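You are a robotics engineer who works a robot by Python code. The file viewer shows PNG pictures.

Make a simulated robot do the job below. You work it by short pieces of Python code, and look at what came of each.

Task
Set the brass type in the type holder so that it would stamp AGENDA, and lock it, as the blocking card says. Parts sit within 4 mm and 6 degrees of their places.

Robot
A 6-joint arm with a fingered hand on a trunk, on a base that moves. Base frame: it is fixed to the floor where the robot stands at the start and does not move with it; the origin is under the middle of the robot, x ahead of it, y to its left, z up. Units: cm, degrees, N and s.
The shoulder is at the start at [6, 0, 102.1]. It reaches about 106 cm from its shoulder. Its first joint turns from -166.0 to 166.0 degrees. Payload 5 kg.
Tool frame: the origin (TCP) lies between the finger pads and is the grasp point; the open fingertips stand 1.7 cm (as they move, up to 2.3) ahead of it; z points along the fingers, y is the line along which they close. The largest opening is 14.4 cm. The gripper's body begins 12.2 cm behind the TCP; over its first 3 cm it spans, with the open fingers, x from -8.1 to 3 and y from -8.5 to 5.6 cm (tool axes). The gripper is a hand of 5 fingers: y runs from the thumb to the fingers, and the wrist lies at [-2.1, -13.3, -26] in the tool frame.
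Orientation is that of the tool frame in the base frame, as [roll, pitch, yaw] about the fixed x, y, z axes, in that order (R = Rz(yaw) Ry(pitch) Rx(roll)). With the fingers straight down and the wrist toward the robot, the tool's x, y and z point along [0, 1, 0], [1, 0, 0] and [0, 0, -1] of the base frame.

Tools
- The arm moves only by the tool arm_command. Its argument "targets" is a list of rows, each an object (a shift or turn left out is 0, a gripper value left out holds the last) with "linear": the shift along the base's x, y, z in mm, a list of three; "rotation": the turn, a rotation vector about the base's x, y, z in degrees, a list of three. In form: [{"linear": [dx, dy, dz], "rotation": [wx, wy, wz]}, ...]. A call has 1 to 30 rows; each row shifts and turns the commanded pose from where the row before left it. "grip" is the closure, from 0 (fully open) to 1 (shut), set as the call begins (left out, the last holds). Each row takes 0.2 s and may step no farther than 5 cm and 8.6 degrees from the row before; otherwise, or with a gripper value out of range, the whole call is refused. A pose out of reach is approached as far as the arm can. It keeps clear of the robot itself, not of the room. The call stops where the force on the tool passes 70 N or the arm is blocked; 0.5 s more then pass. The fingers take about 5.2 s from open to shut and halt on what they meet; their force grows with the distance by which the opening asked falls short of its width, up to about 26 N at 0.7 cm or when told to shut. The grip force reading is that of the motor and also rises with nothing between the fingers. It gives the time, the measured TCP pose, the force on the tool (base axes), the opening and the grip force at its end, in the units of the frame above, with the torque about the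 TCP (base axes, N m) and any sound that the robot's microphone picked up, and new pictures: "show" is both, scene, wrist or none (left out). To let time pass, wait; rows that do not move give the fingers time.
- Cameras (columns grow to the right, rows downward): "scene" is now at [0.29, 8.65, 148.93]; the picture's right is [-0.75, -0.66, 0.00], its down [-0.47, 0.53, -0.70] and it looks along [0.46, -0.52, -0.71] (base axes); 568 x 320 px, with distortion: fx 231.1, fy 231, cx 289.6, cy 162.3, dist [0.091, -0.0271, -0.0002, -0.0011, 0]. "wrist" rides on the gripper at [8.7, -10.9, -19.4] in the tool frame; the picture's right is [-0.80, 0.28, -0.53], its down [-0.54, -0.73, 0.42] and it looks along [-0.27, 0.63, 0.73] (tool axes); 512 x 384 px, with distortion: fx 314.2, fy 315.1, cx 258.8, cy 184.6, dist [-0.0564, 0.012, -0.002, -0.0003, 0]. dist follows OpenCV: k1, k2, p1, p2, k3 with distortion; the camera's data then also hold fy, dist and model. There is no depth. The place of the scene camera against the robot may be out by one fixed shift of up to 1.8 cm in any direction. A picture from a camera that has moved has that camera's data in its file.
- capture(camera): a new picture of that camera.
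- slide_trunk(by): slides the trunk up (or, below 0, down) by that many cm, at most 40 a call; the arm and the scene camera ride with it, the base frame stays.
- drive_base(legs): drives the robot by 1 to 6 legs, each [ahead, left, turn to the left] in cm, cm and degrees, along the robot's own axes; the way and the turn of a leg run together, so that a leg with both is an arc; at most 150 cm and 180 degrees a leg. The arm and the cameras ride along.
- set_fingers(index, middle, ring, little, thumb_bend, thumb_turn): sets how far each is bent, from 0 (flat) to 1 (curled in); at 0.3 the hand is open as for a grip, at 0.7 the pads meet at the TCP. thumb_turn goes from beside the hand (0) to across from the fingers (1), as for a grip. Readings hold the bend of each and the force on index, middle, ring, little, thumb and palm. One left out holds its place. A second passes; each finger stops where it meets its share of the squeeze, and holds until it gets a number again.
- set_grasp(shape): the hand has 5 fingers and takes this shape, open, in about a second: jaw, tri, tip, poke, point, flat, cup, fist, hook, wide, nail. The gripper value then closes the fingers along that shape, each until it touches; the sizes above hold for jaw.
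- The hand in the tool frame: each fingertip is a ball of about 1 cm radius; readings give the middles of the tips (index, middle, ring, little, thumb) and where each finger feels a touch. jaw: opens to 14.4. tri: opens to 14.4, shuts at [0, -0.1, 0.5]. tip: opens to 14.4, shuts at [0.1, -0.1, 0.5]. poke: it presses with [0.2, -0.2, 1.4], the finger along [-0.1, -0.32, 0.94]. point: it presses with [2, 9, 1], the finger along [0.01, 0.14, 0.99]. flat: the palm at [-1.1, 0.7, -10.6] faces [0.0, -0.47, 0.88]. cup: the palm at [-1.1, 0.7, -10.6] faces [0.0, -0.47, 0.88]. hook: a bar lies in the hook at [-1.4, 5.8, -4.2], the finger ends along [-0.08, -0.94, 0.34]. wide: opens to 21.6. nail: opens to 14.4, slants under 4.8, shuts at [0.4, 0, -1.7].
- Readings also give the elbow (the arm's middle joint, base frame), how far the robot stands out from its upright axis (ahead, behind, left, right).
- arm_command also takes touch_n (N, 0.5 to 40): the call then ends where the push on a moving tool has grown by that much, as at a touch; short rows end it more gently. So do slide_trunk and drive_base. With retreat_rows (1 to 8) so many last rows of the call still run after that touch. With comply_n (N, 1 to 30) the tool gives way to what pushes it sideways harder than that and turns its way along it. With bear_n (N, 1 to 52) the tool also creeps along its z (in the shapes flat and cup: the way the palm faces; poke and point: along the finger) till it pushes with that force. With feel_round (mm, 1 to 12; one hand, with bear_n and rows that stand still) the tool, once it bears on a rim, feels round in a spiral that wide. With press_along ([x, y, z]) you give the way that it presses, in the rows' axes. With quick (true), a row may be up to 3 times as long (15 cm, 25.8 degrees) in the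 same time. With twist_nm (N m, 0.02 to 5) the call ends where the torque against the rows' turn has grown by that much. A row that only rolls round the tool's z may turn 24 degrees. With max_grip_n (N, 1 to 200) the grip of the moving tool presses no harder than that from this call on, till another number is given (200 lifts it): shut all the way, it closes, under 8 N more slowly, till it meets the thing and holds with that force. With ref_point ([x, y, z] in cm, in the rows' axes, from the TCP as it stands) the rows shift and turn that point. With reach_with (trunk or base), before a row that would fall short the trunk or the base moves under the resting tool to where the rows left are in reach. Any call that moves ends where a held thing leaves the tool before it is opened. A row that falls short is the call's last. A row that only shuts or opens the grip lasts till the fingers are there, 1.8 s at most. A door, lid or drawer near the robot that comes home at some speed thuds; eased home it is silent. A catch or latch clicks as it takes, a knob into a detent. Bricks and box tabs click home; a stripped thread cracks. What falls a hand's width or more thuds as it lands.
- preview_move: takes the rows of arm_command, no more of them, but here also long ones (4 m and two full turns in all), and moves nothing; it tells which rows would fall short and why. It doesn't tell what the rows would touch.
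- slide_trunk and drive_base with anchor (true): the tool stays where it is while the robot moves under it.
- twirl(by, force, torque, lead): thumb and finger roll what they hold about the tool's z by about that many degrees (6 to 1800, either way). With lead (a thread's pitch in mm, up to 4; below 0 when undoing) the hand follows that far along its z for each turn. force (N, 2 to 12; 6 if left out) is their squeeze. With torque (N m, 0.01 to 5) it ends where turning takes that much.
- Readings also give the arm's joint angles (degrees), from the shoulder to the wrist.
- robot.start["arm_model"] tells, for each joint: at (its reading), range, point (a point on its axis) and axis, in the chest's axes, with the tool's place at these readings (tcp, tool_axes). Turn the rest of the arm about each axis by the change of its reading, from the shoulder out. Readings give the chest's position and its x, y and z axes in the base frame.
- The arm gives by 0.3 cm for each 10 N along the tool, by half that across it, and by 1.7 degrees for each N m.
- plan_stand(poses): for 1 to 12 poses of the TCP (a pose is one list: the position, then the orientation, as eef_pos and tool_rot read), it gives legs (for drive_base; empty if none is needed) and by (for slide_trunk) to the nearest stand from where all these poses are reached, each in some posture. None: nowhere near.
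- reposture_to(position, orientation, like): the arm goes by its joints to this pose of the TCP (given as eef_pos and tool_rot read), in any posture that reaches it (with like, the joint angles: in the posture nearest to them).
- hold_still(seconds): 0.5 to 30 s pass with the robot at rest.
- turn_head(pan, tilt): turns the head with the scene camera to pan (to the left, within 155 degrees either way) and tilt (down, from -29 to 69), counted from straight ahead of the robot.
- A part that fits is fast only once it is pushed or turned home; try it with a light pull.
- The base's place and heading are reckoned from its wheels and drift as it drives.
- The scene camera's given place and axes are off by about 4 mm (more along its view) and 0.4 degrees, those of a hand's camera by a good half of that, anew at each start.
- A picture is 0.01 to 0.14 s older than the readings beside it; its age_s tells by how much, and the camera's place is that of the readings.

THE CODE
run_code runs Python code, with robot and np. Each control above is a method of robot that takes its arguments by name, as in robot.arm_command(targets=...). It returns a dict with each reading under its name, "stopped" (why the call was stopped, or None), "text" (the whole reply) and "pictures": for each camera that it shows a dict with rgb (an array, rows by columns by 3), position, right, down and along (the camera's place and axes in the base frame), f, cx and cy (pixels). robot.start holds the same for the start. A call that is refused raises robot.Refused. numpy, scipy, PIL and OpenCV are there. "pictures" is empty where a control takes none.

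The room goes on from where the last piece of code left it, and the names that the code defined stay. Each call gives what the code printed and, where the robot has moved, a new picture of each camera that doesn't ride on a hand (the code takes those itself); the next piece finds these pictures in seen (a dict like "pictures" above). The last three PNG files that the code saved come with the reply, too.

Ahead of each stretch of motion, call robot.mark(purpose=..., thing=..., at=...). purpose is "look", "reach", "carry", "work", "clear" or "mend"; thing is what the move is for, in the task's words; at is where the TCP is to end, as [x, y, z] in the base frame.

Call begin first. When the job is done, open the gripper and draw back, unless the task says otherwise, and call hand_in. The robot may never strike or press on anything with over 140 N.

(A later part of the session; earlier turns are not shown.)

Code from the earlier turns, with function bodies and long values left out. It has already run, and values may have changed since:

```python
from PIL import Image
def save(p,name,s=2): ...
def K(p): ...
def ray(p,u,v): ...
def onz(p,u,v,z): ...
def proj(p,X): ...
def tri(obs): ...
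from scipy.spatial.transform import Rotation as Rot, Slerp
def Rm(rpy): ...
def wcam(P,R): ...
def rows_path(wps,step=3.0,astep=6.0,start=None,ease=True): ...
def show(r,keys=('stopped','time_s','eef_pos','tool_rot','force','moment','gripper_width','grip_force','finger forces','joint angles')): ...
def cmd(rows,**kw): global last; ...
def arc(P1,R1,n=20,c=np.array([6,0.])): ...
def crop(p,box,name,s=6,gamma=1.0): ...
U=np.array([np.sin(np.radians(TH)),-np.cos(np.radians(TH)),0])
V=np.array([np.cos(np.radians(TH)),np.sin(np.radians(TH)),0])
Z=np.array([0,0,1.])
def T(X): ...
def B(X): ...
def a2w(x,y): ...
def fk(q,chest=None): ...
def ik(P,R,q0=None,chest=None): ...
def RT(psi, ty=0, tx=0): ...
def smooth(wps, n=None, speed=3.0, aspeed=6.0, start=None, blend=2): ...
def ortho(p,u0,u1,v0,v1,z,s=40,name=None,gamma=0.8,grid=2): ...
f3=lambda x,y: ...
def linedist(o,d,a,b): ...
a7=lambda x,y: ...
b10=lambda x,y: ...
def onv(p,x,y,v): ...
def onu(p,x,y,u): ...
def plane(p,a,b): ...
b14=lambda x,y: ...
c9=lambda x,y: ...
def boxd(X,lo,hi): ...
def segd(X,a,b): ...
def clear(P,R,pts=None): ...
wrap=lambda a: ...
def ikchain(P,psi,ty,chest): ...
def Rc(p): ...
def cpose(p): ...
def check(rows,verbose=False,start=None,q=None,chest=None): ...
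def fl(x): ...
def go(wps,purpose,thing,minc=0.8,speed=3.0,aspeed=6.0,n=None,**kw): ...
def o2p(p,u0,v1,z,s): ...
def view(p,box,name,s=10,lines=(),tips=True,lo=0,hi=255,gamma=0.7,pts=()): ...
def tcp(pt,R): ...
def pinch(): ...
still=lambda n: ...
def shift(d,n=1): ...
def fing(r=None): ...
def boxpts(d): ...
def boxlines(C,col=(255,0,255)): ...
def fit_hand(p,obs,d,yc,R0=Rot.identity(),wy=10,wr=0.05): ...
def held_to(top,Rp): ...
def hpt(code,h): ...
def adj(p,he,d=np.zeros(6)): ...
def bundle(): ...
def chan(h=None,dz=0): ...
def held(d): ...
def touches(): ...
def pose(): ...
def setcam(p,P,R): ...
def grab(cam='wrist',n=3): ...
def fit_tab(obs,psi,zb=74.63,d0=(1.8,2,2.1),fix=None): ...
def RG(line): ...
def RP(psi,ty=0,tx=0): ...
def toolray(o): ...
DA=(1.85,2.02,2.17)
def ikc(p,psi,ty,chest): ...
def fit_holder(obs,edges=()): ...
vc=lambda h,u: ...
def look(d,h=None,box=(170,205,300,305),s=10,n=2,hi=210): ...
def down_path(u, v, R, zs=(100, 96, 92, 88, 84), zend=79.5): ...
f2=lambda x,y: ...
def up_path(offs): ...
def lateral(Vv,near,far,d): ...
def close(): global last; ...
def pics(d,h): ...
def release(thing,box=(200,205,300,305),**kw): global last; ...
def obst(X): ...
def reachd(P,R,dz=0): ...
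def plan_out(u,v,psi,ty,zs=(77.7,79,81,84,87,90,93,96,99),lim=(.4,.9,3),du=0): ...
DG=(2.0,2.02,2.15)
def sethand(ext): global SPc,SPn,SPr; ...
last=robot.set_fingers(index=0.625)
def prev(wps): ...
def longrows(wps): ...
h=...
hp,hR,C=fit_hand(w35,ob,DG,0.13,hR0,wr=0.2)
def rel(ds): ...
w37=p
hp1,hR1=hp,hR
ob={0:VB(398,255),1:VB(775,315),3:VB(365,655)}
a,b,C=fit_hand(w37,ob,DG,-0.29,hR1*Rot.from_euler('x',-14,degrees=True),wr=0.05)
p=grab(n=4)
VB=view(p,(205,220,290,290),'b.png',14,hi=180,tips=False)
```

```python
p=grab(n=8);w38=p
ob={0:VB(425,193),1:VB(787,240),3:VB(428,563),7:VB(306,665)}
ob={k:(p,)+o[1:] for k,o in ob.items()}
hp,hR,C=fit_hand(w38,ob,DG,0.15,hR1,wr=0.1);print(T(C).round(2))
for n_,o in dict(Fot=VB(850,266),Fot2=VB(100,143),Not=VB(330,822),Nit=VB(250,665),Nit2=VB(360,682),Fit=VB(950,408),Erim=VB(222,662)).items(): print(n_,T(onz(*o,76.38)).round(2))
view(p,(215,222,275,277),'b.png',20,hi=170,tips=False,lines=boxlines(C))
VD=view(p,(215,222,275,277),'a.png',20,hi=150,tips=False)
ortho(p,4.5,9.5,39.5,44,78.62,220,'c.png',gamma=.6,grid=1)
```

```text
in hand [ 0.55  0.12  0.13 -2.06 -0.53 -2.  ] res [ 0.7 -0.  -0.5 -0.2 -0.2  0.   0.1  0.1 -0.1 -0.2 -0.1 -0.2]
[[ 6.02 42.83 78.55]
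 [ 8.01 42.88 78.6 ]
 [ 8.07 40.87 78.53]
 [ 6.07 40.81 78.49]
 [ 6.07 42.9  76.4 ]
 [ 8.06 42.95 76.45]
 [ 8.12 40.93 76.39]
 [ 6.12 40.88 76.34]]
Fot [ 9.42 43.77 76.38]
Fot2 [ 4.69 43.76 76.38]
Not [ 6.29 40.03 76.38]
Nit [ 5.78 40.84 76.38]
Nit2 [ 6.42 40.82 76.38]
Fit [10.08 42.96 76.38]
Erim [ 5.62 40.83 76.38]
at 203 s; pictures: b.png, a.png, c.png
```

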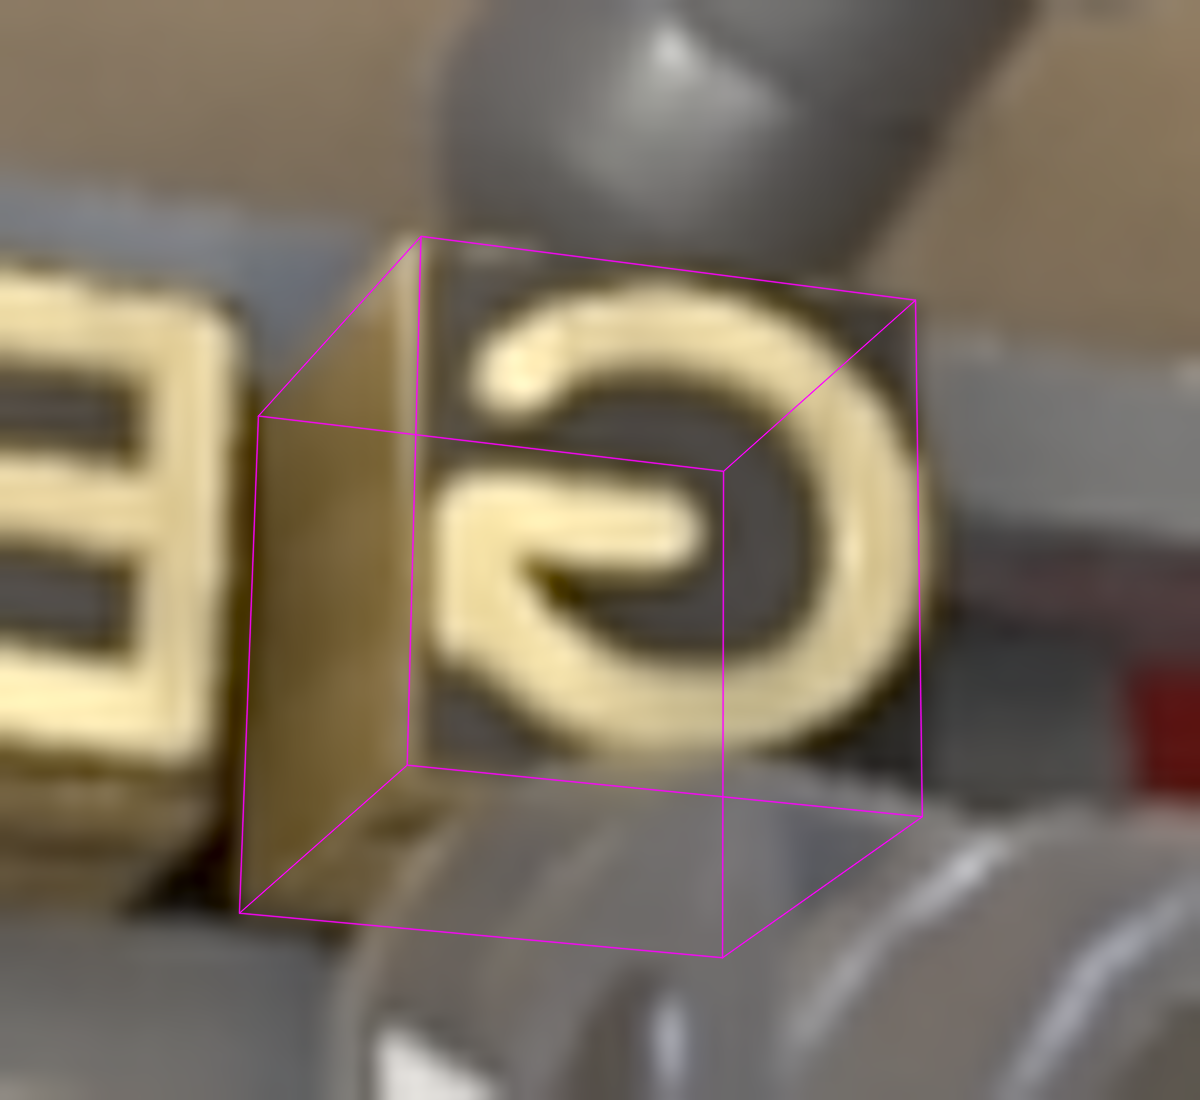

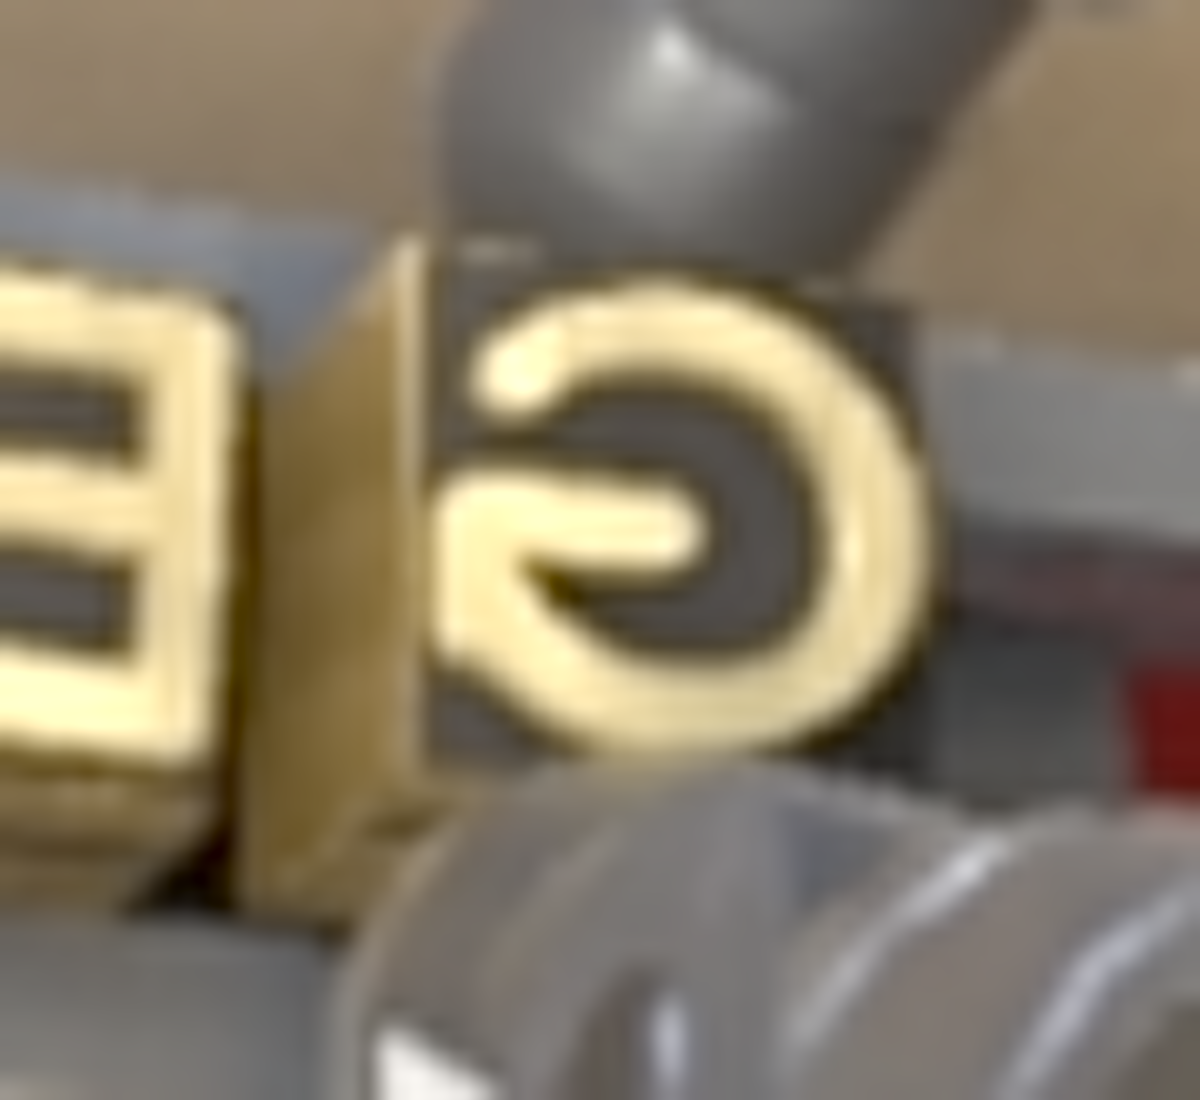

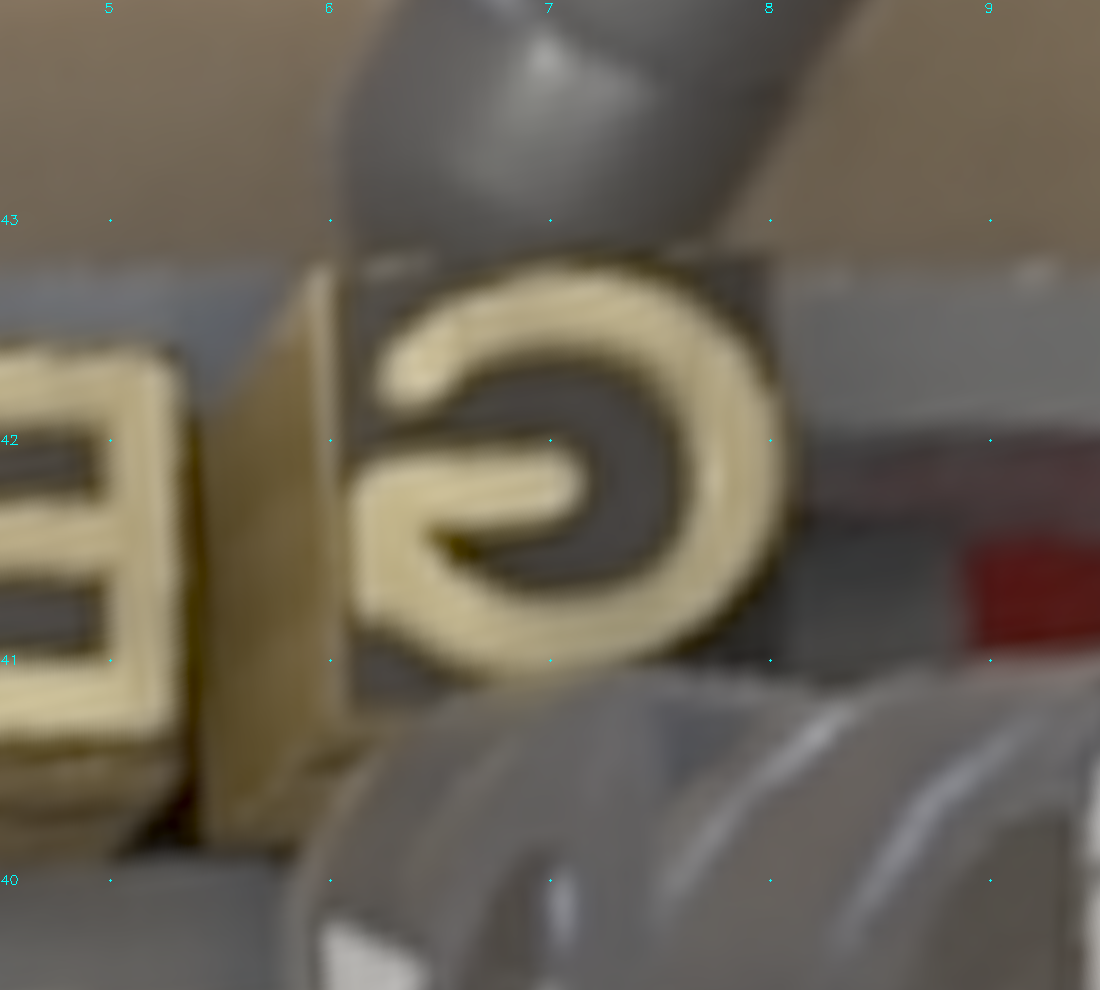

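```python
P,R=pose();ref=fl(C[4:].mean(0)-P)
robot.mark(purpose='carry',thing='letter G',at=fl(pose()[0]+[0,0,-.55]))
rows=rel([(0,-.03,0),(0,-.03,0),(0,-.01,0),(0,0,0),(0,0,-.1),(0,0,-.1)])
for r_ in rows[:3]: r_['rotation']=[0,0,-1]
cmd(rows,ref_point=ref,touch_n=3)
fing();touches()
p=grab(n=6);w39=p
print(T(held(DG)).round(2)[[0,3,4,7]],pinch())
VD=view(p,(215,222,275,277),'a.png',20,hi=150,tips=False)
ortho(p,4.5,9.5,39.5,44,78.35,220,'c.png',gamma=.6,grid=1)
```

```text
{'stopped': None, 'time_s': 205.1, 'eef_pos': [30.49, -29.14, 78.34], 'tool_rot': [-178.6, -9.6, 35.2], 'force': [-0.5, 0.9, -0.9], 'moment': [-0.01, -0.03, 0.0], 'gripper_width': 2.24, 'grip_force': 7.8, 'finger forces': [7.3, 0.0, 0.1, 0.0, 7.8, 0.1], 'joint angles': [74.2, 3.6, 0.0, 145.6, 88.8, 21.8, -110.9]}
t 205.1 w 2.24 gf 7.8 [0.65, 0.97, 0.97, 0.97, 0.66, 1.0] [7.3, 0.0, 0.1, 0.0, 7.8, 0.1] [1.06, 1.91, 0.51] [-1.41, -1.42, -7.49] [-0.15, -1.67, 0.39] [[0.74, 1.13, 0.47], None, None, None, [0.1, -0.76, 0.38]]
touch at [[7.21, 42.79, 77.94], None, None, None, [7.13, 40.79, 77.96]]
[[ 6.1  42.8  78.28]
 [ 6.06 40.78 78.2 ]
 [ 6.15 42.88 76.13]
 [ 6.11 40.86 76.05]] [ 7.02 41.6  77.89]
at 205 s; pictures: scene, a.png, c.png
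```

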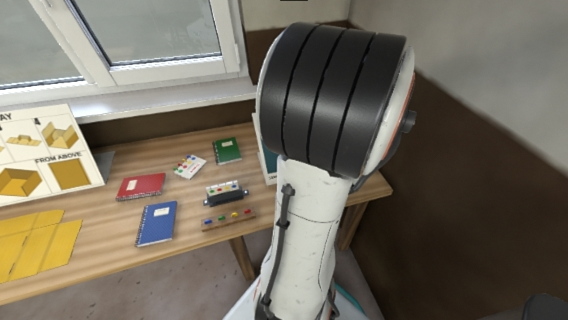

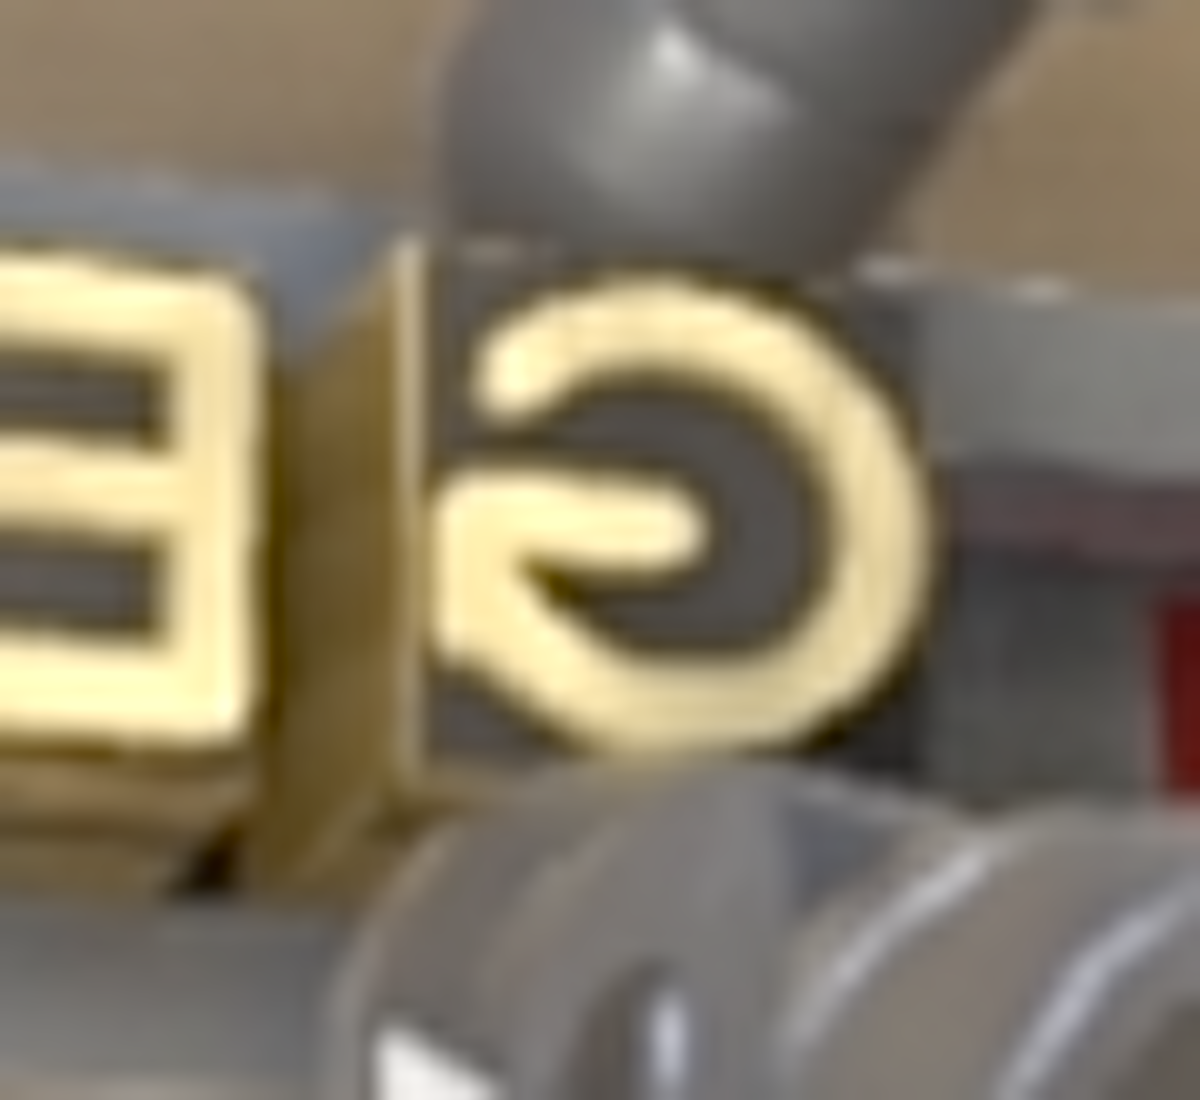

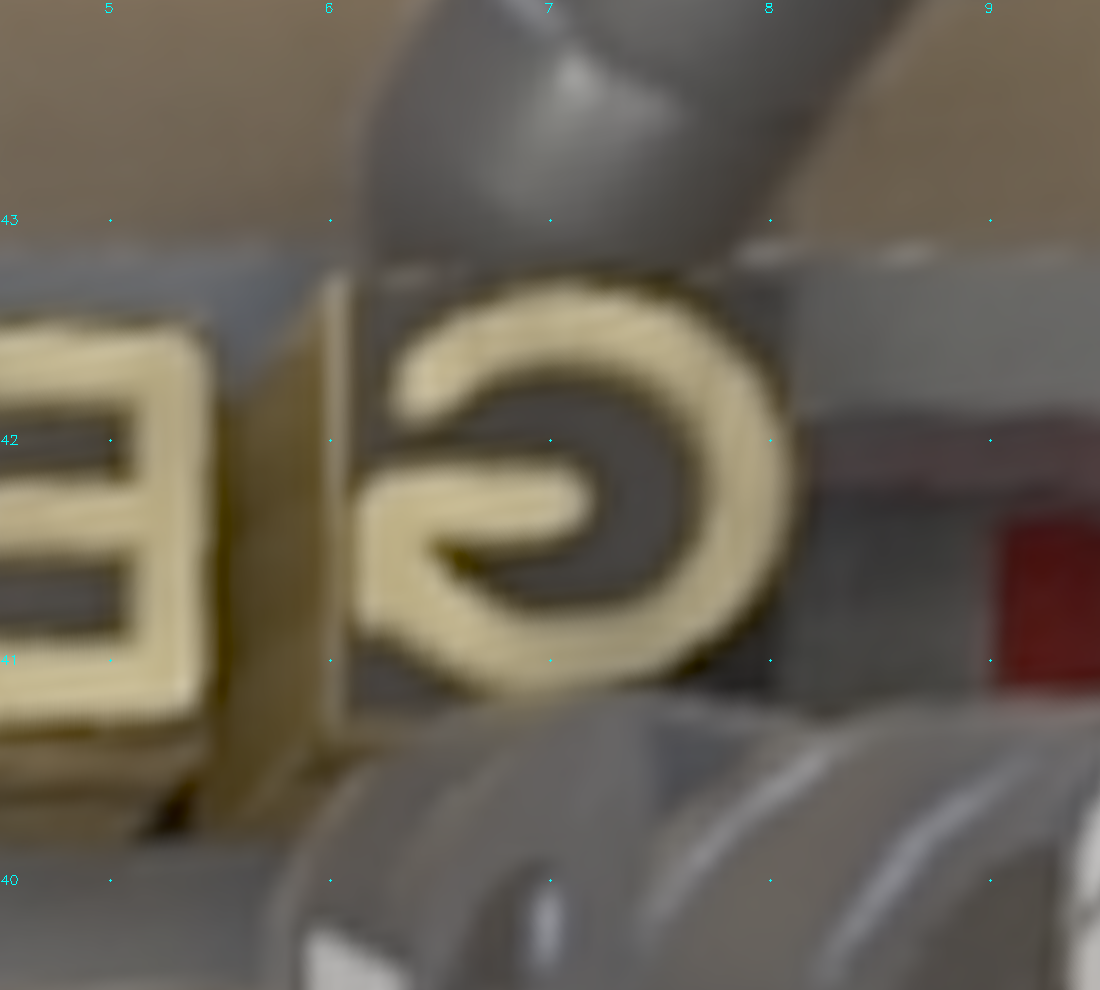

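```python
cmd(rel([(0,0,-.08),(0,0,-.08)]),touch_n=3);fing();print(pinch())
ft=np.array(last['fingertips'])
if abs(ft[4][1]+1.67)<0.15:
    robot.mark(purpose='clear',thing='letter G',at=fl(pose()[0]))
    last=robot.set_fingers(index=0.59,thumb_bend=0.63);fing();touches()
p=grab(n=6);w40=p
VD=view(p,(205,220,290,290),'a.png',14,hi=180,tips=False)
VE=view(p,(80,190,320,310),'c.png',5,hi=210,tips=False)
```

```text
{'stopped': None, 'time_s': 206.0, 'eef_pos': [30.44, -29.09, 78.03], 'tool_rot': [-178.6, -9.6, 35.2], 'force': [-0.2, 0.0, -0.9], 'moment': [0.03, 0.03, 0.03], 'gripper_width': 2.24, 'grip_force': 7.7, 'finger forces': [7.5, 0.0, 0.1, 0.0, 7.8, 0.1], 'joint angles': [74.2, 3.8, 0.0, 145.7, 89.6, 21.8, -111.9]}
t 206.0 w 2.24 gf 7.7 [0.65, 0.97, 0.97, 0.97, 0.66, 1.0] [7.5, 0.0, 0.1, 0.0, 7.8, 0.1] [1.06, 1.91, 0.51] [-1.41, -1.42, -7.49] [-0.15, -1.67, 0.39] [[0.71, 1.17, 0.53], None, None, None, [0.08, -0.79, 0.31]]
[ 7.01 41.6  77.64]
t 206.9 w 3.99 gf 0.0 [0.59, 0.97, 0.97, 0.97, 0.63, 1.0] [0.0, 0.1, 0.1, 0.0, 0.0, 0.0] [0.92, 3.03, 0.6] [-1.41, -1.42, -7.49] [-0.02, -2.41, 0.46] None
touch at []
at 207 s; pictures: scene, a.png, c.png
```

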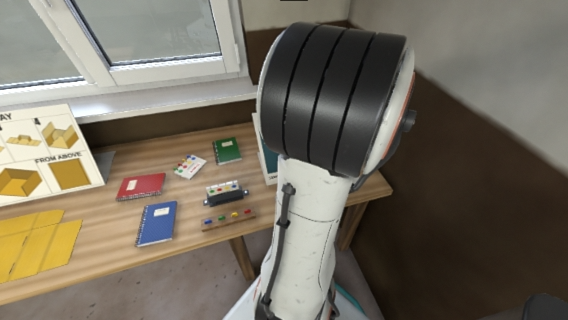

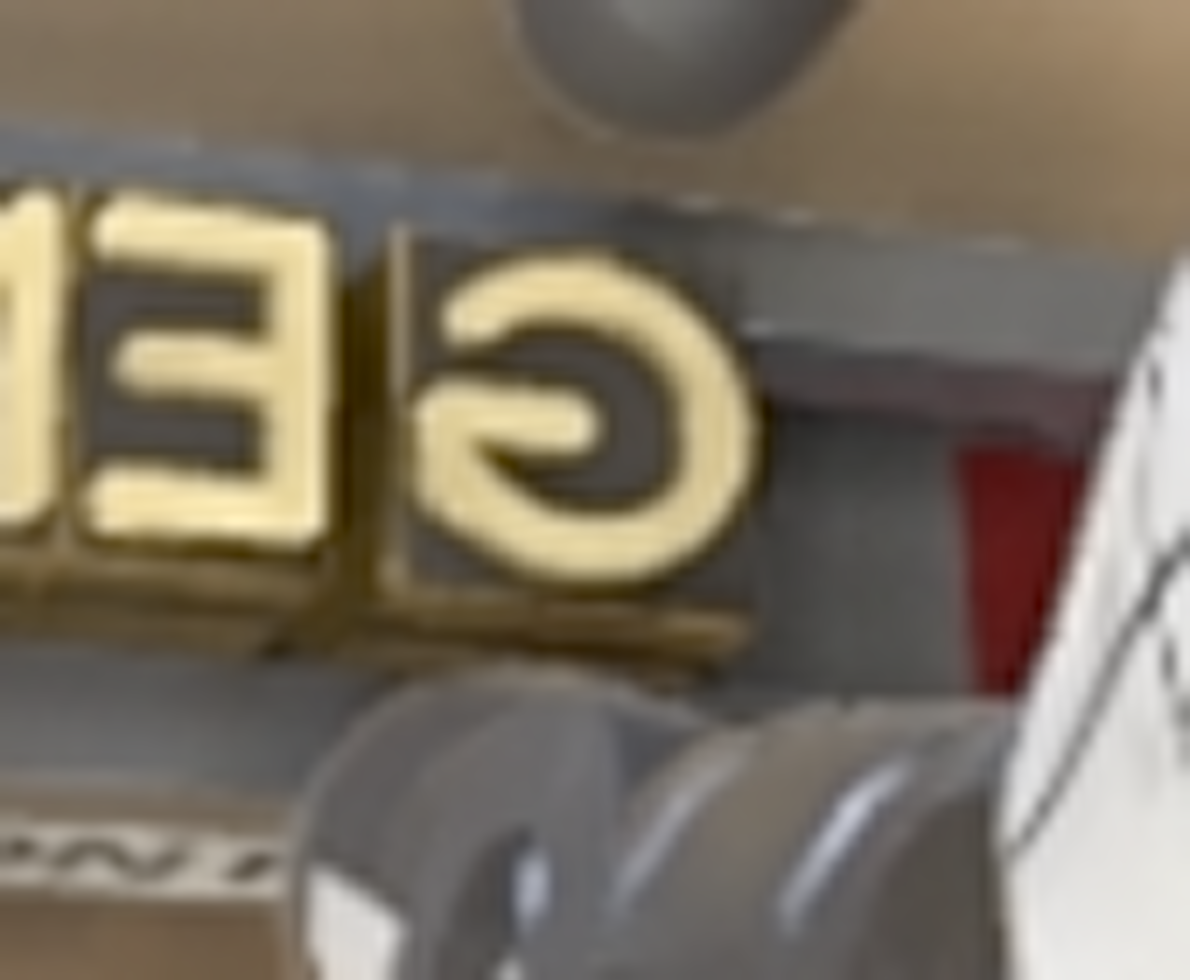

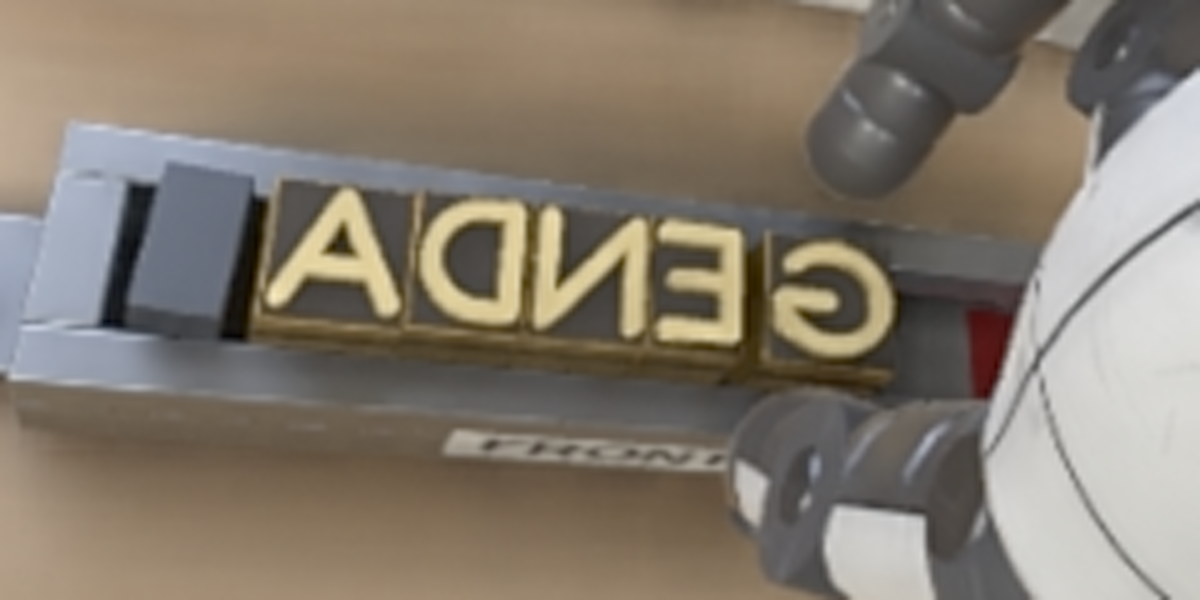

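```python
ortho(w40,0,10,39,44.5,77.37,125,'a.png',gamma=.55,grid=1)
O=o2p(w40,0,44.5,77.37,125)
VD=view(w40,(205,228,270,278),'b.png',19,hi=140,tips=False)
print(last['text'][-400:])
```

```text
5.0, -1.72, -8.83], [-0.02, -2.41, 0.46]]
joint angles: [74.2, 3.8, 0.0, 145.7, 89.6, 21.8, -111.8]
elbow: [11.21, 1.13, 137.31]
trunk travel left (down, up): [-43.0, 16.0]
robot x, y, heading: [3.68, 6.65, -0.1]
stands out: [32.3, 31.9, 31.9, 45.1]
chest position: [3.5, 6.95, 102.02]
chest axes: [[1.0, -0.0014, 0.0001], [0.0014, 1.0, 0.0005], [-0.0001, -0.0005, 1.0]]
head pan, tilt: [-50.0, 47.9]
at 207 s; pictures: a.png, b.png
```

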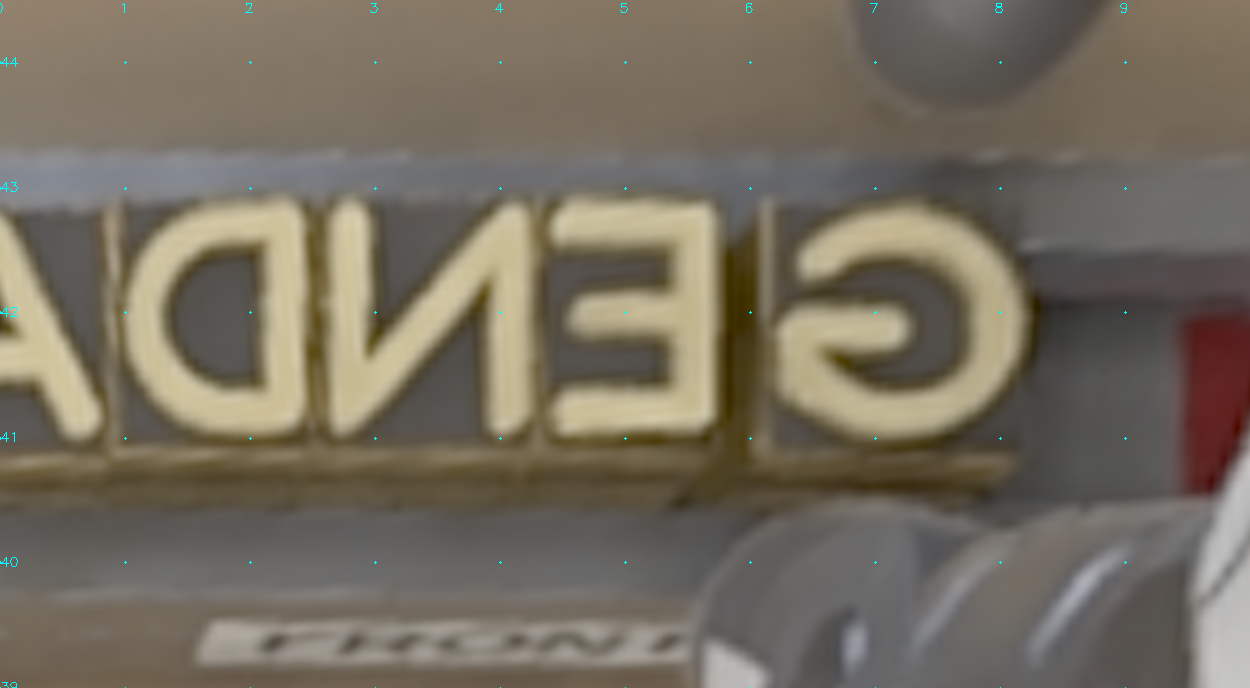

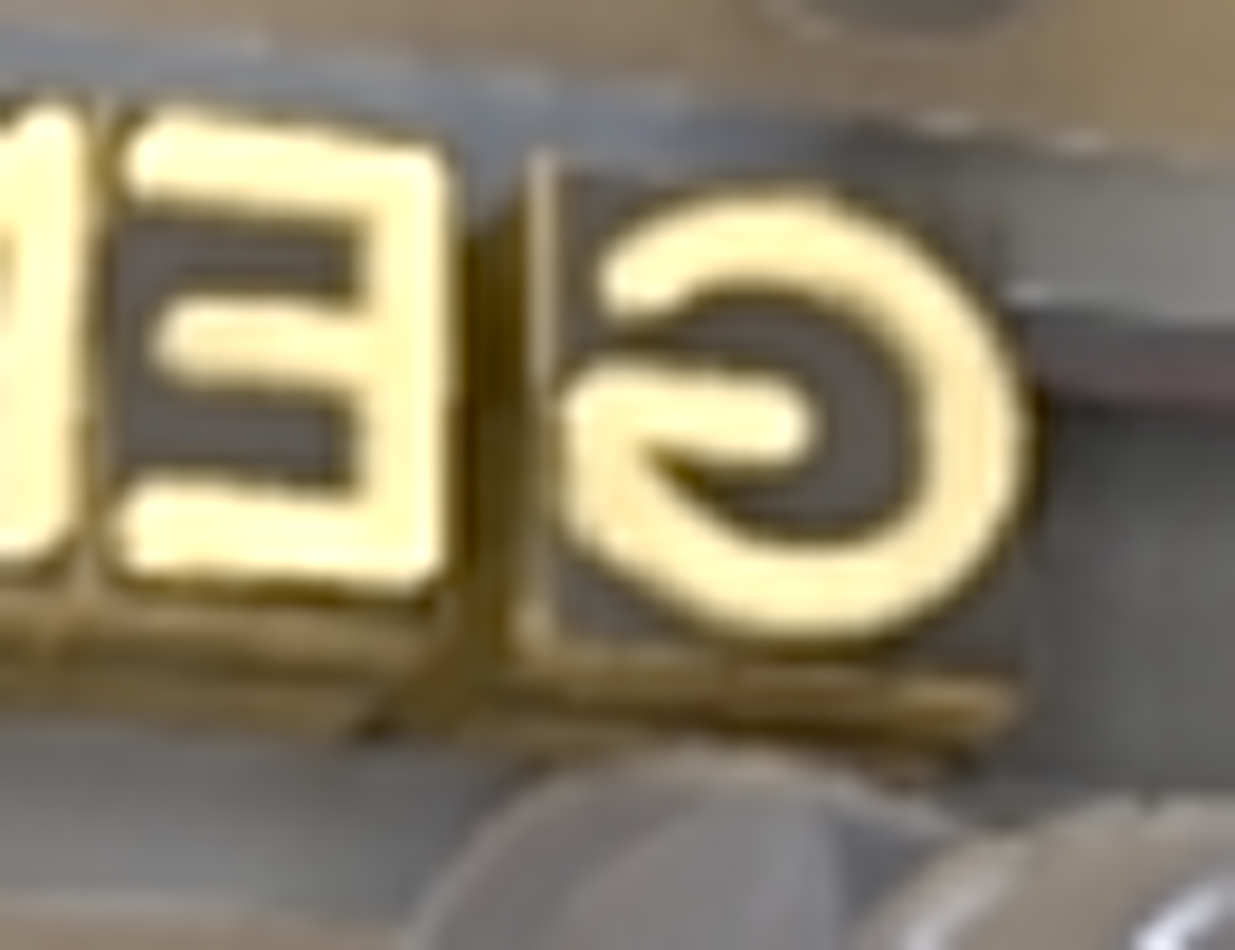

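```python
uA,vA=20.1,74.7
for psi in(-37,-33,-41):
  for ty in (-28,-32,-36,-40,-44):
    R=RP(psi,ty);o=[]
    for z in (76.5,79.5):
        P=B(tcp((uA,vA,z),R));o.append((clear(P,R),round(float(reachd(P,R)),1)))
    print(psi,ty,o)
outA=plan_out(uA,vA,-35,-37)
w=up_path([(0,3),(0.5,7)])+[(tcp((9,46,94),RP(-18,0)),RP(-18,0)),(tcp((13,58,103),RP(-30,-18)),RP(-30,-18)),(tcp((18,70,103.5),RP(-35,-32)),RP(-35,-32))]+outA[:1:-1]+[(tcp((uA,vA,79.5),RP(-35,-37)),RP(-35,-37))]
rows=smooth([(B(p),R) for p,R in w],speed=3.0,aspeed=6)
check(rows,verbose=True);print(robot.preview_move(targets=rows[:30])['text'][:300])
```

```text
-37 -28 [((0.8, 'card', 'wrist'), 68.7), ((2.4, 'card', 'wrist'), 68.6)]
-37 -32 [((1.5, 'card', 'wrist'), 69.4), ((2.6, 'card', 'wrist'), 69.3)]
-37 -36 [((2.3, 'card', 'wrist'), 70.2), ((2.9, 'card', 'wrist'), 70.1)]
-37 -40 [((3.2, 'card', 'wrist'), 71.0), ((3.3, 'sill', 'cam'), 70.8)]
-37 -44 [((4.2, 'card', 'wrist'), 71.8), ((3.8, 'sill', 'cam'), 71.5)]
-33 -28 [((-0.4, 'card', 'wrist'), 67.4), ((1.5, 'card', 'wrist'), 67.4)]
-33 -32 [((0.1, 'card', 'wrist'), 68.1), ((1.4, 'card', 'wrist'), 68.0)]
-33 -36 [((0.8, 'card', 'wrist'), 68.7), ((1.5, 'card', 'wrist'), 68.6)]
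-33 -40 [((1.7, 'card', 'wrist'), 69.4), ((1.8, 'card', 'wrist'), 69.2)]
-33 -44 [((2.7, 'card', 'wrist'), 70.1), ((2.3, 'card', 'wrist'), 69.9)]
-41 -28 [((2.1, 'card', 'wrist'), 69.9), ((2.6, 'sill', 'cam'), 69.9)]
-41 -32 [((2.7, 'sill', 'cam'), 70.8), ((2.1, 'sill', 'cam'), 70.7)]
-41 -36 [((3.2, 'sill', 'cam'), 71.7), ((1.7, 'sill', 'cam'), 71.5)]
-41 -40 [((3.9, 'sill', 'cam'), 72.5), ((1.9, 'sill', 'cam'), 72.3)]
-41 -44 [((3.8, 'sill', 'wrist'), 73.4), ((2.7, 'sill', 'cam'), 73.1)]
77.7 [  0.4 -38.6   0. ] (2.5, 'card', 'wrist') 70.3
79 [  0.4 -38.6   0. ] (2.7, 'card', 'wrist') 70.2
81 [  0.4 -38.6   0. ] (3.3, 'sill', 'cam') 70.1
84 [  0.4 -38.6   0. ] (3.3, 'sill', 'cam') 70.1
87 [  0.4 -38.6   0. ] (4.2, 'sill', 'cam') 70.3
90 [  0.4 -38.6   0. ] (5.5, 'card', 'thumb') 70.6
93 [  0.4 -38.6   0. ] (5.3, 'card', 'thumb') 71.0
96 [  0.4 -38.6   0. ] (5.7, 'card', 'thumb') 71.5
99 [  0.4 -38.6   0. ] (6.2, 'card', 'tip') 72.1
0 [ 7.6 41.5 79.1] [  74    2    0  146   85   22 -106] 0.0 (5.2, 'card', 'tip')
1 [ 7.6 41.5 81.3] [ 74  -2   0 145  72  22 -94] 0.0 (6.4, 'card', 'tip')
2 [ 7.6 41.9 84.1] [ 74  -6   0 144  58  24 -79] 0.0 (7.7, 'card', 'tip')
3 [ 7.9 42.7 86.8] [ 71  -9   0 142  43  22 -60] 0.0 (8.6, 'card', 'tip')
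4 [ 8.4 43.7 89.5] [ 67 -12   0 140  23  21 -35] 0.0 (9.2, 'card', 'tip')
5 [ 8.9 44.8 92.1] [ 64 -14   0 137   1  23 -11] 0.0 (9.9, 'card', 'tip')
6 [ 9.5 45.9 94.6] [ 60 -14   0 134 -17  27   8] 0.0 (10.4, 'card', 'tip')
7 [10.2 48.2 96.3] [ 56 -12   0 129 -31  32  21] 0.0 (9.6, 'card', 'tip')
8 [10.9 50.4 98. ] [ 53  -8   0 124 -42  37  29] 0.0 (8.8, 'card', 'tip')
9 [11.6 52.6 99.7] [ 50  -5   0 118 -50  44  33] 0.0 (7.9, 'card', 'tip')
10 [ 12.3  54.8 101.4] [ 47  -1   0 112 -56  50  35] 0.0 (7.1, 'card', 'tip')
11 [ 13.   57.1 103.1] [ 45   4   0 105 -61  57  36] 0.0 (6.4, 'card', 'tip')
12 [ 13.9  59.6 103.7] [ 44   9   0  99 -65  62  35] 0.0 (5.2, 'card', 'tip')
13 [ 15.   62.3 103.8] [ 43  15   0  92 -69  66  34] 0.0 (4.3, 'card', 'load')
14 [ 16.1  64.9 104. ] [ 42  21   0  84 -72  71  32] 0.0 (3.5, 'card', 'load')
15 [ 17.2  67.6 104.1] [ 42  27   0  76 -75  75  29] 0.0 (4.1, 'card', 'load')
16 [ 18.2  70.2 103.9] [ 41  34   0  67 -79  80  26] 0.0 (5.0, 'card', 'tip')
17 [ 19.   72.3 102.1] [ 41  40   0  62 -81  81  25] 0.0 (4.8, 'card', 'tip')
18 [ 19.8  74.4 100.3] [ 41  46   0  55 -84  83  23] 0.0 (5.7, 'card', 'tip')
19 [20.1 75.  97.7] [ 41  49   0  54 -85  82  25] 0.0 (5.9, 'card', 'thumb')
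20 [20.1 75.  94.8] [ 41  50   0  56 -85  80  28] 0.0 (5.5, 'card', 'thumb')
21 [20.1 75.  91.9] [ 41  51   0  58 -86  79  32] 0.0 (5.2, 'card', 'thumb')
22 [20.1 75.  89.1] [ 41  53   0  59 -86  77  35] 0.0 (5.0, 'sill', 'cam')
23 [20.1 75.  86.2] [ 41  55   0  60 -87  76  39] 0.0 (3.6, 'sill', 'cam')
24 [20.1 75.  83.3] [ 41  57   0  60 -88  74  42] 0.0 (3.3, 'sill', 'cam')
25 [20.1 74.9 81.2] [ 41  58   0  61 -88  73  44] 0.0 (2.7, 'card', 'fore')
26 [20.1 74.6 80.2] [ 41  58   0  63 -87  71  46] 0.0 (2.0, 'card', 'fore')
rows 27 worst (2.0, 'card', 'fore', 26) end (2.0, 'card', 'fore') [ 41  58   0  63 -87  71  46]
every row is in reach
fingertips at the last pose, as now bent (base frame): [[52.1, -60.9, 79.8], [54.0, -54.8, 86.9], [52.7, -54.3, 88.7], [51.8, -54.4, 89.9], [50.5, -55.6, 79.5]]
at 207 s; pictures: scene
```

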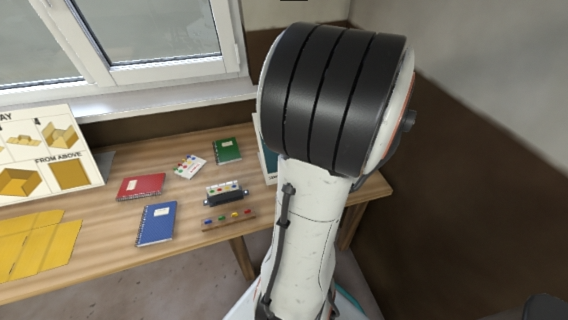

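```python
R=RP(-37.5,-38)
w=up_path([(0,3),(0.5,7)])+[(tcp((9,46,94),RP(-18,0)),RP(-18,0)),(tcp((13,58,103),RP(-30,-18)),RP(-30,-18)),(tcp((18,70,103.5),RP(-36,-32)),RP(-36,-32)),(tcp((uA,vA+.4,99),R),R),(tcp((uA,vA+.3,84),R),R),(tcp((uA,vA,79.3),R),R)]
c=check(smooth([(B(p),R_) for p,R_ in w+[(tcp((uA,vA,76.4),R),R)]],speed=3.0,aspeed=6))
if c>1.2:
    go(w,'reach','letter A',speed=3,aspeed=6)
    p=grab(n=4);w41=p
    Ca=B([uA,vA,76.8])+RT(-37).apply(boxpts(DA))
    c=proj(p,Ca).mean(0).astype(int)
    V41=view(p,(c[0]-45,c[1]-45,c[0]+55,c[1]+45),'a.png',11,hi=200,tips=False)
    view(p,(c[0]-45,c[1]-45,c[0]+55,c[1]+45),'b.png',11,lines=boxlines(Ca),hi=220)
    Image.fromarray(np.clip(p['rgb'],0,255).astype(np.uint8)).resize((1024,768),Image.BICUBIC).save('c.png')
```

```text
rows 28 worst (-0.2, 'card', 'fore', 27) end (-0.2, 'card', 'fore') [ 41  63   0  58 -88  75  46]
at 207 s; pictures: none, as the robot has not moved
```

```python
def full(u,v,z,R,dz=0):
    P=B(tcp((u,v,z),R));q,e=ik(P-[0,0,dz],R,np.array([41,58,0,63,-87,71,46.]),None)
    pts=[a+np.array([0,0,dz]) for a in fk(q,None)[2]]
    return clear(P,R,pts),round(float(e),1),int(q[3])
for nm,(u,v,psi) in dict(A=(uA,vA,-37),S=(15.3,73.92,-40),W=(11.7,75.77,-42)).items():
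  for ty in (-16,-20,-24,-28,-32,-36,-40):
    print(nm,ty,[full(u,v,76.35,RP(psi,ty),dz) for dz in(0,5,10,15)])
```

```text
A -16 [((-0.3, 'card', 'wrist'), 0.0, 72), ((-0.3, 'card', 'wrist'), 0.0, 71), ((-0.3, 'card', 'wrist'), 0.0, 69), ((-0.3, 'card', 'wrist'), 0.0, 66)]
A -20 [((-0.1, 'card', 'wrist'), 0.0, 70), ((-0.1, 'card', 'wrist'), 0.0, 69), ((-0.1, 'card', 'wrist'), 0.0, 67), ((-0.1, 'card', 'wrist'), 0.0, 63)]
A -24 [((0.3, 'card', 'wrist'), 0.0, 67), ((0.3, 'card', 'wrist'), 0.0, 66), ((0.3, 'card', 'wrist'), 0.0, 64), ((0.3, 'card', 'wrist'), 0.0, 60)]
A -28 [((0.8, 'card', 'wrist'), 0.0, 65), ((0.8, 'card', 'wrist'), 0.0, 64), ((0.8, 'card', 'wrist'), 0.0, 61), ((0.8, 'card', 'wrist'), 0.0, 57)]
A -32 [((0.4, 'card', 'fore'), 0.0, 62), ((0.7, 'card', 'fore'), 0.0, 61), ((1.0, 'card', 'fore'), 0.0, 58), ((1.2, 'card', 'fore'), 0.0, 53)]
A -36 [((0.1, 'card', 'fore'), 0.0, 60), ((0.4, 'card', 'fore'), 0.0, 58), ((0.6, 'card', 'fore'), 0.0, 54), ((0.7, 'card', 'fore'), 0.0, 49)]
A -40 [((-0.7, 'card', 'fore'), 0.0, 57), ((-0.3, 'card', 'fore'), 0.0, 54), ((0.0, 'card', 'fore'), 0.0, 50), ((0.2, 'card', 'fore'), 0.0, 44)]
S -16 [((-0.3, 'card', 'wrist'), 0.0, 75), ((-0.3, 'card', 'wrist'), 0.0, 74), ((-0.3, 'card', 'wrist'), 0.0, 72), ((-0.3, 'card', 'wrist'), 0.0, 69)]
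S -20 [((-0.0, 'card', 'wrist'), 0.0, 72), ((-0.0, 'card', 'wrist'), 0.0, 71), ((-0.0, 'card', 'wrist'), 0.0, 69), ((-0.0, 'card', 'wrist'), 0.0, 66)]
S -24 [((0.4, 'card', 'wrist'), 0.0, 69), ((0.4, 'card', 'wrist'), 0.0, 68), ((0.4, 'card', 'wrist'), 0.0, 66), ((0.4, 'card', 'wrist'), 0.0, 63)]
S -28 [((1.0, 'card', 'wrist'), 0.0, 67), ((1.0, 'card', 'wrist'), 0.0, 65), ((1.0, 'card', 'wrist'), 0.0, 63), ((1.0, 'card', 'wrist'), 0.0, 59)]
S -32 [((0.6, 'card', 'fore'), 0.0, 63), ((0.9, 'card', 'fore'), 0.0, 62), ((1.2, 'card', 'fore'), 0.0, 59), ((1.4, 'card', 'fore'), 0.0, 54)]
S -36 [((0.3, 'card', 'fore'), 0.0, 60), ((0.6, 'card', 'fore'), 0.0, 58), ((0.8, 'card', 'fore'), 0.0, 55), ((1.0, 'card', 'fore'), 0.0, 50)]
S -40 [((-0.5, 'card', 'fore'), 0.0, 57), ((-0.1, 'card', 'fore'), 0.0, 54), ((0.2, 'card', 'fore'), 0.0, 50), ((0.4, 'card', 'fore'), 0.0, 44)]
W -16 [((1.3, 'card', 'wrist'), 0.0, 69), ((1.3, 'card', 'wrist'), 0.0, 69), ((1.3, 'card', 'wrist'), 0.0, 67), ((1.3, 'card', 'wrist'), 0.0, 64)]
W -20 [((1.9, 'card', 'wrist'), 0.0, 66), ((1.9, 'card', 'wrist'), 0.0, 65), ((1.9, 'card', 'wrist'), 0.0, 63), ((1.9, 'card', 'wrist'), 0.0, 60)]
W -24 [((1.8, 'sill', 'cam'), 0.0, 63), ((1.8, 'sill', 'cam'), 0.0, 61), ((1.8, 'sill', 'cam'), 0.0, 59), ((1.8, 'sill', 'cam'), 0.0, 55)]
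W -28 [((1.4, 'sill', 'cam'), 0.0, 59), ((1.4, 'sill', 'cam'), 0.0, 57), ((1.4, 'sill', 'cam'), 0.0, 55), ((1.4, 'sill', 'cam'), 0.0, 50)]
W -32 [((1.4, 'card', 'fore'), 0.0, 55), ((1.6, 'sill', 'cam'), 0.0, 53), ((1.6, 'sill', 'cam'), 0.0, 50), ((1.6, 'sill', 'cam'), 0.0, 44)]
W -36 [((1.2, 'card', 'fore'), 0.0, 50), ((1.5, 'card', 'fore'), 0.0, 48), ((1.8, 'card', 'fore'), 0.0, 44), ((1.9, 'card', 'fore'), 0.0, 37)]
W -40 [((0.6, 'card', 'fore'), 0.0, 46), ((1.0, 'card', 'fore'), 0.0, 42), ((1.2, 'card', 'fore'), 0.0, 37), ((1.0, 'card', 'fore'), 0.0, 26)]
at 207 s; pictures: none, as the robot has not moved
```

```python
res={}
for nm,(u,v,psi) in dict(A=(uA,vA,-37),S=(15.3,73.92,-40),W=(11.7,75.77,-42)).items():
  L=[]
  for dp in (0,-3,-6,-9):
    for tx in (-6,-3,0,3,6):
      best=max([(min(full(u,v,z,RP(psi+dp,ty,tx))[0] for z in(76.4,78.5)),ty) for ty in(-8,-12,-16,-20,-24,-28,-32)])
      L.append((dp,tx,best))
  for l in L: print(nm,l)
```

```text
A (0, -6, ((-1.7, 'card', 'fore'), -32))
A (0, -3, ((-0.5, 'card', 'fore'), -32))
A (0, 0, ((0.8, 'card', 'wrist'), -28))
A (0, 3, ((1.8, 'card', 'fore'), -28))
A (0, 6, ((2.9, 'sill', 'cam'), -24))
A (-3, -6, ((-1.0, 'card', 'wrist'), -28))
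A (-3, -3, ((0.3, 'card', 'fore'), -28))
A (-3, 0, ((1.2, 'card', 'fore'), -28))
A (-3, 3, ((2.5, 'card', 'fore'), -24))
A (-3, 6, ((3.0, 'sill', 'cam'), -20))
A (-6, -6, ((-0.3, 'card', 'fore'), -28))
A (-6, -3, ((0.6, 'card', 'wrist'), -24))
A (-6, 0, ((1.9, 'card', 'fore'), -24))
A (-6, 3, ((2.6, 'card', 'wrist'), -20))
A (-6, 6, ((3.3, 'card', 'wrist'), -16))
A (-9, -6, ((0.1, 'card', 'wrist'), -24))
A (-9, -3, ((1.3, 'card', 'fore'), -24))
A (-9, 0, ((2.0, 'card', 'wrist'), -20))
A (-9, 3, ((2.6, 'card', 'wrist'), -16))
A (-9, 6, ((3.2, 'sill', 'cam'), -16))
S (0, -6, ((-1.4, 'card', 'fore'), -32))
S (0, -3, ((-0.3, 'card', 'fore'), -32))
S (0, 0, ((1.0, 'card', 'wrist'), -28))
S (0, 3, ((1.9, 'card', 'fore'), -28))
S (0, 6, ((2.7, 'card', 'wrist'), -20))
S (-3, -6, ((-0.8, 'card', 'fore'), -28))
S (-3, -3, ((0.5, 'card', 'fore'), -28))
S (-3, 0, ((1.4, 'card', 'fore'), -28))
S (-3, 3, ((2.4, 'sill', 'cam'), -24))
S (-3, 6, ((2.6, 'card', 'flange'), -16))
S (-6, -6, ((-0.2, 'card', 'fore'), -28))
S (-6, -3, ((0.8, 'card', 'fore'), -28))
S (-6, 0, ((2.0, 'card', 'fore'), -24))
S (-6, 3, ((2.2, 'sill', 'cam'), -20))
S (-6, 6, ((2.3, 'sill', 'cam'), -16))
S (-9, -6, ((0.4, 'card', 'wrist'), -24))
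S (-9, -3, ((1.4, 'card', 'fore'), -24))
S (-9, 0, ((2.1, 'sill', 'cam'), -20))
S (-9, 3, ((2.2, 'sill', 'cam'), -16))
S (-9, 6, ((2.1, 'card', 'palm'), -12))
W (0, -6, ((0.0, 'card', 'fore'), -28))
W (0, -3, ((1.3, 'card', 'wrist'), -24))
W (0, 0, ((1.9, 'card', 'wrist'), -20))
W (0, 3, ((2.4, 'sill', 'cam'), -16))
W (0, 6, ((2.8, 'sill', 'cam'), -12))
W (-3, -6, ((0.6, 'card', 'fore'), -24))
W (-3, -3, ((1.6, 'card', 'fore'), -24))
W (-3, 0, ((2.0, 'card', 'wrist'), -16))
W (-3, 3, ((2.6, 'card', 'wrist'), -12))
W (-3, 6, ((2.7, 'card', 'flange'), -8))
W (-6, -6, ((1.0, 'card', 'fore'), -24))
W (-6, -3, ((1.4, 'sill', 'cam'), -20))
W (-6, 0, ((1.9, 'card', 'wrist'), -12))
W (-6, 3, ((2.2, 'card', 'flange'), -8))
W (-6, 6, ((2.8, 'sill', 'cam'), -8))
W (-9, -6, ((1.2, 'sill', 'cam'), -20))
W (-9, -3, ((1.3, 'card', 'wrist'), -12))
W (-9, 0, ((1.7, 'sill', 'cam'), -12))
W (-9, 3, ((2.6, 'sill', 'cam'), -8))
W (-9, 6, ((2.2, 'sill', 'cam'), -8))
at 207 s; pictures: none, as the robot has not moved
```

```python
R=RP(-42,-22.5,2);RA=R
w=up_path([(0,3),(0.5,7)])+[(tcp((9,46,94),RP(-18,2)),RP(-18,2)),(tcp((13,58,103),RP(-32,-12)),RP(-32,-12)),(tcp((18,70,103.5),RP(-40,-20)),RP(-40,-20)),(tcp((uA,vA+1.5,99),R),R),(tcp((uA,vA+1.2,84),R),R),(tcp((uA,vA,79.3),R),R)]
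c=check(smooth([(B(p),R_) for p,R_ in w+[(tcp((uA,vA,76.4),R),R)]],speed=3.0,aspeed=6))
if c>1.4:
    go(w,'reach','letter A',speed=3,aspeed=6)
    p=grab(n=4);w41=p
    Ca=B([uA,vA,76.8])+RT(-37).apply(boxpts(DA))
    c=proj(p,Ca).mean(0).astype(int)
    V41=view(p,(c[0]-45,c[1]-45,c[0]+55,c[1]+45),'a.png',11,hi=200,tips=False)
    view(p,(c[0]-45,c[1]-45,c[0]+55,c[1]+45),'b.png',11,lines=boxlines(Ca),hi=220)
    Image.fromarray(np.clip(p['rgb'],0,255).astype(np.uint8)).resize((1024,768),Image.BICUBIC).save('c.png')
```

```text
rows 28 worst (2.3, 'card', 'wrist', 27) end (2.3, 'card', 'wrist') [ 45  58   0  61 -73  66  50]
rows 27 worst (3.0, 'sill', 'cam', 26) end (3.0, 'sill', 'cam') [ 45  56   0  61 -72  67  48]
{'stopped': None, 'time_s': 213.4, 'eef_pos': [51.05, -57.89, 80.23], 'tool_rot': [175.4, 22.3, -1.6], 'force': [1.5, 0.1, -0.5], 'moment': [0.04, -0.02, 0.0], 'gripper_width': 3.97, 'grip_force': 0.0, 'finger forces': [0.0, 0.0, 0.1, 0.0, 0.0, 0.1], 'joint angles': [45.1, 55.7, 0.0, 60.6, -71.8, 67.8, 46.9]}
at 213 s; pictures: scene, a.png, b.png, c.png
```

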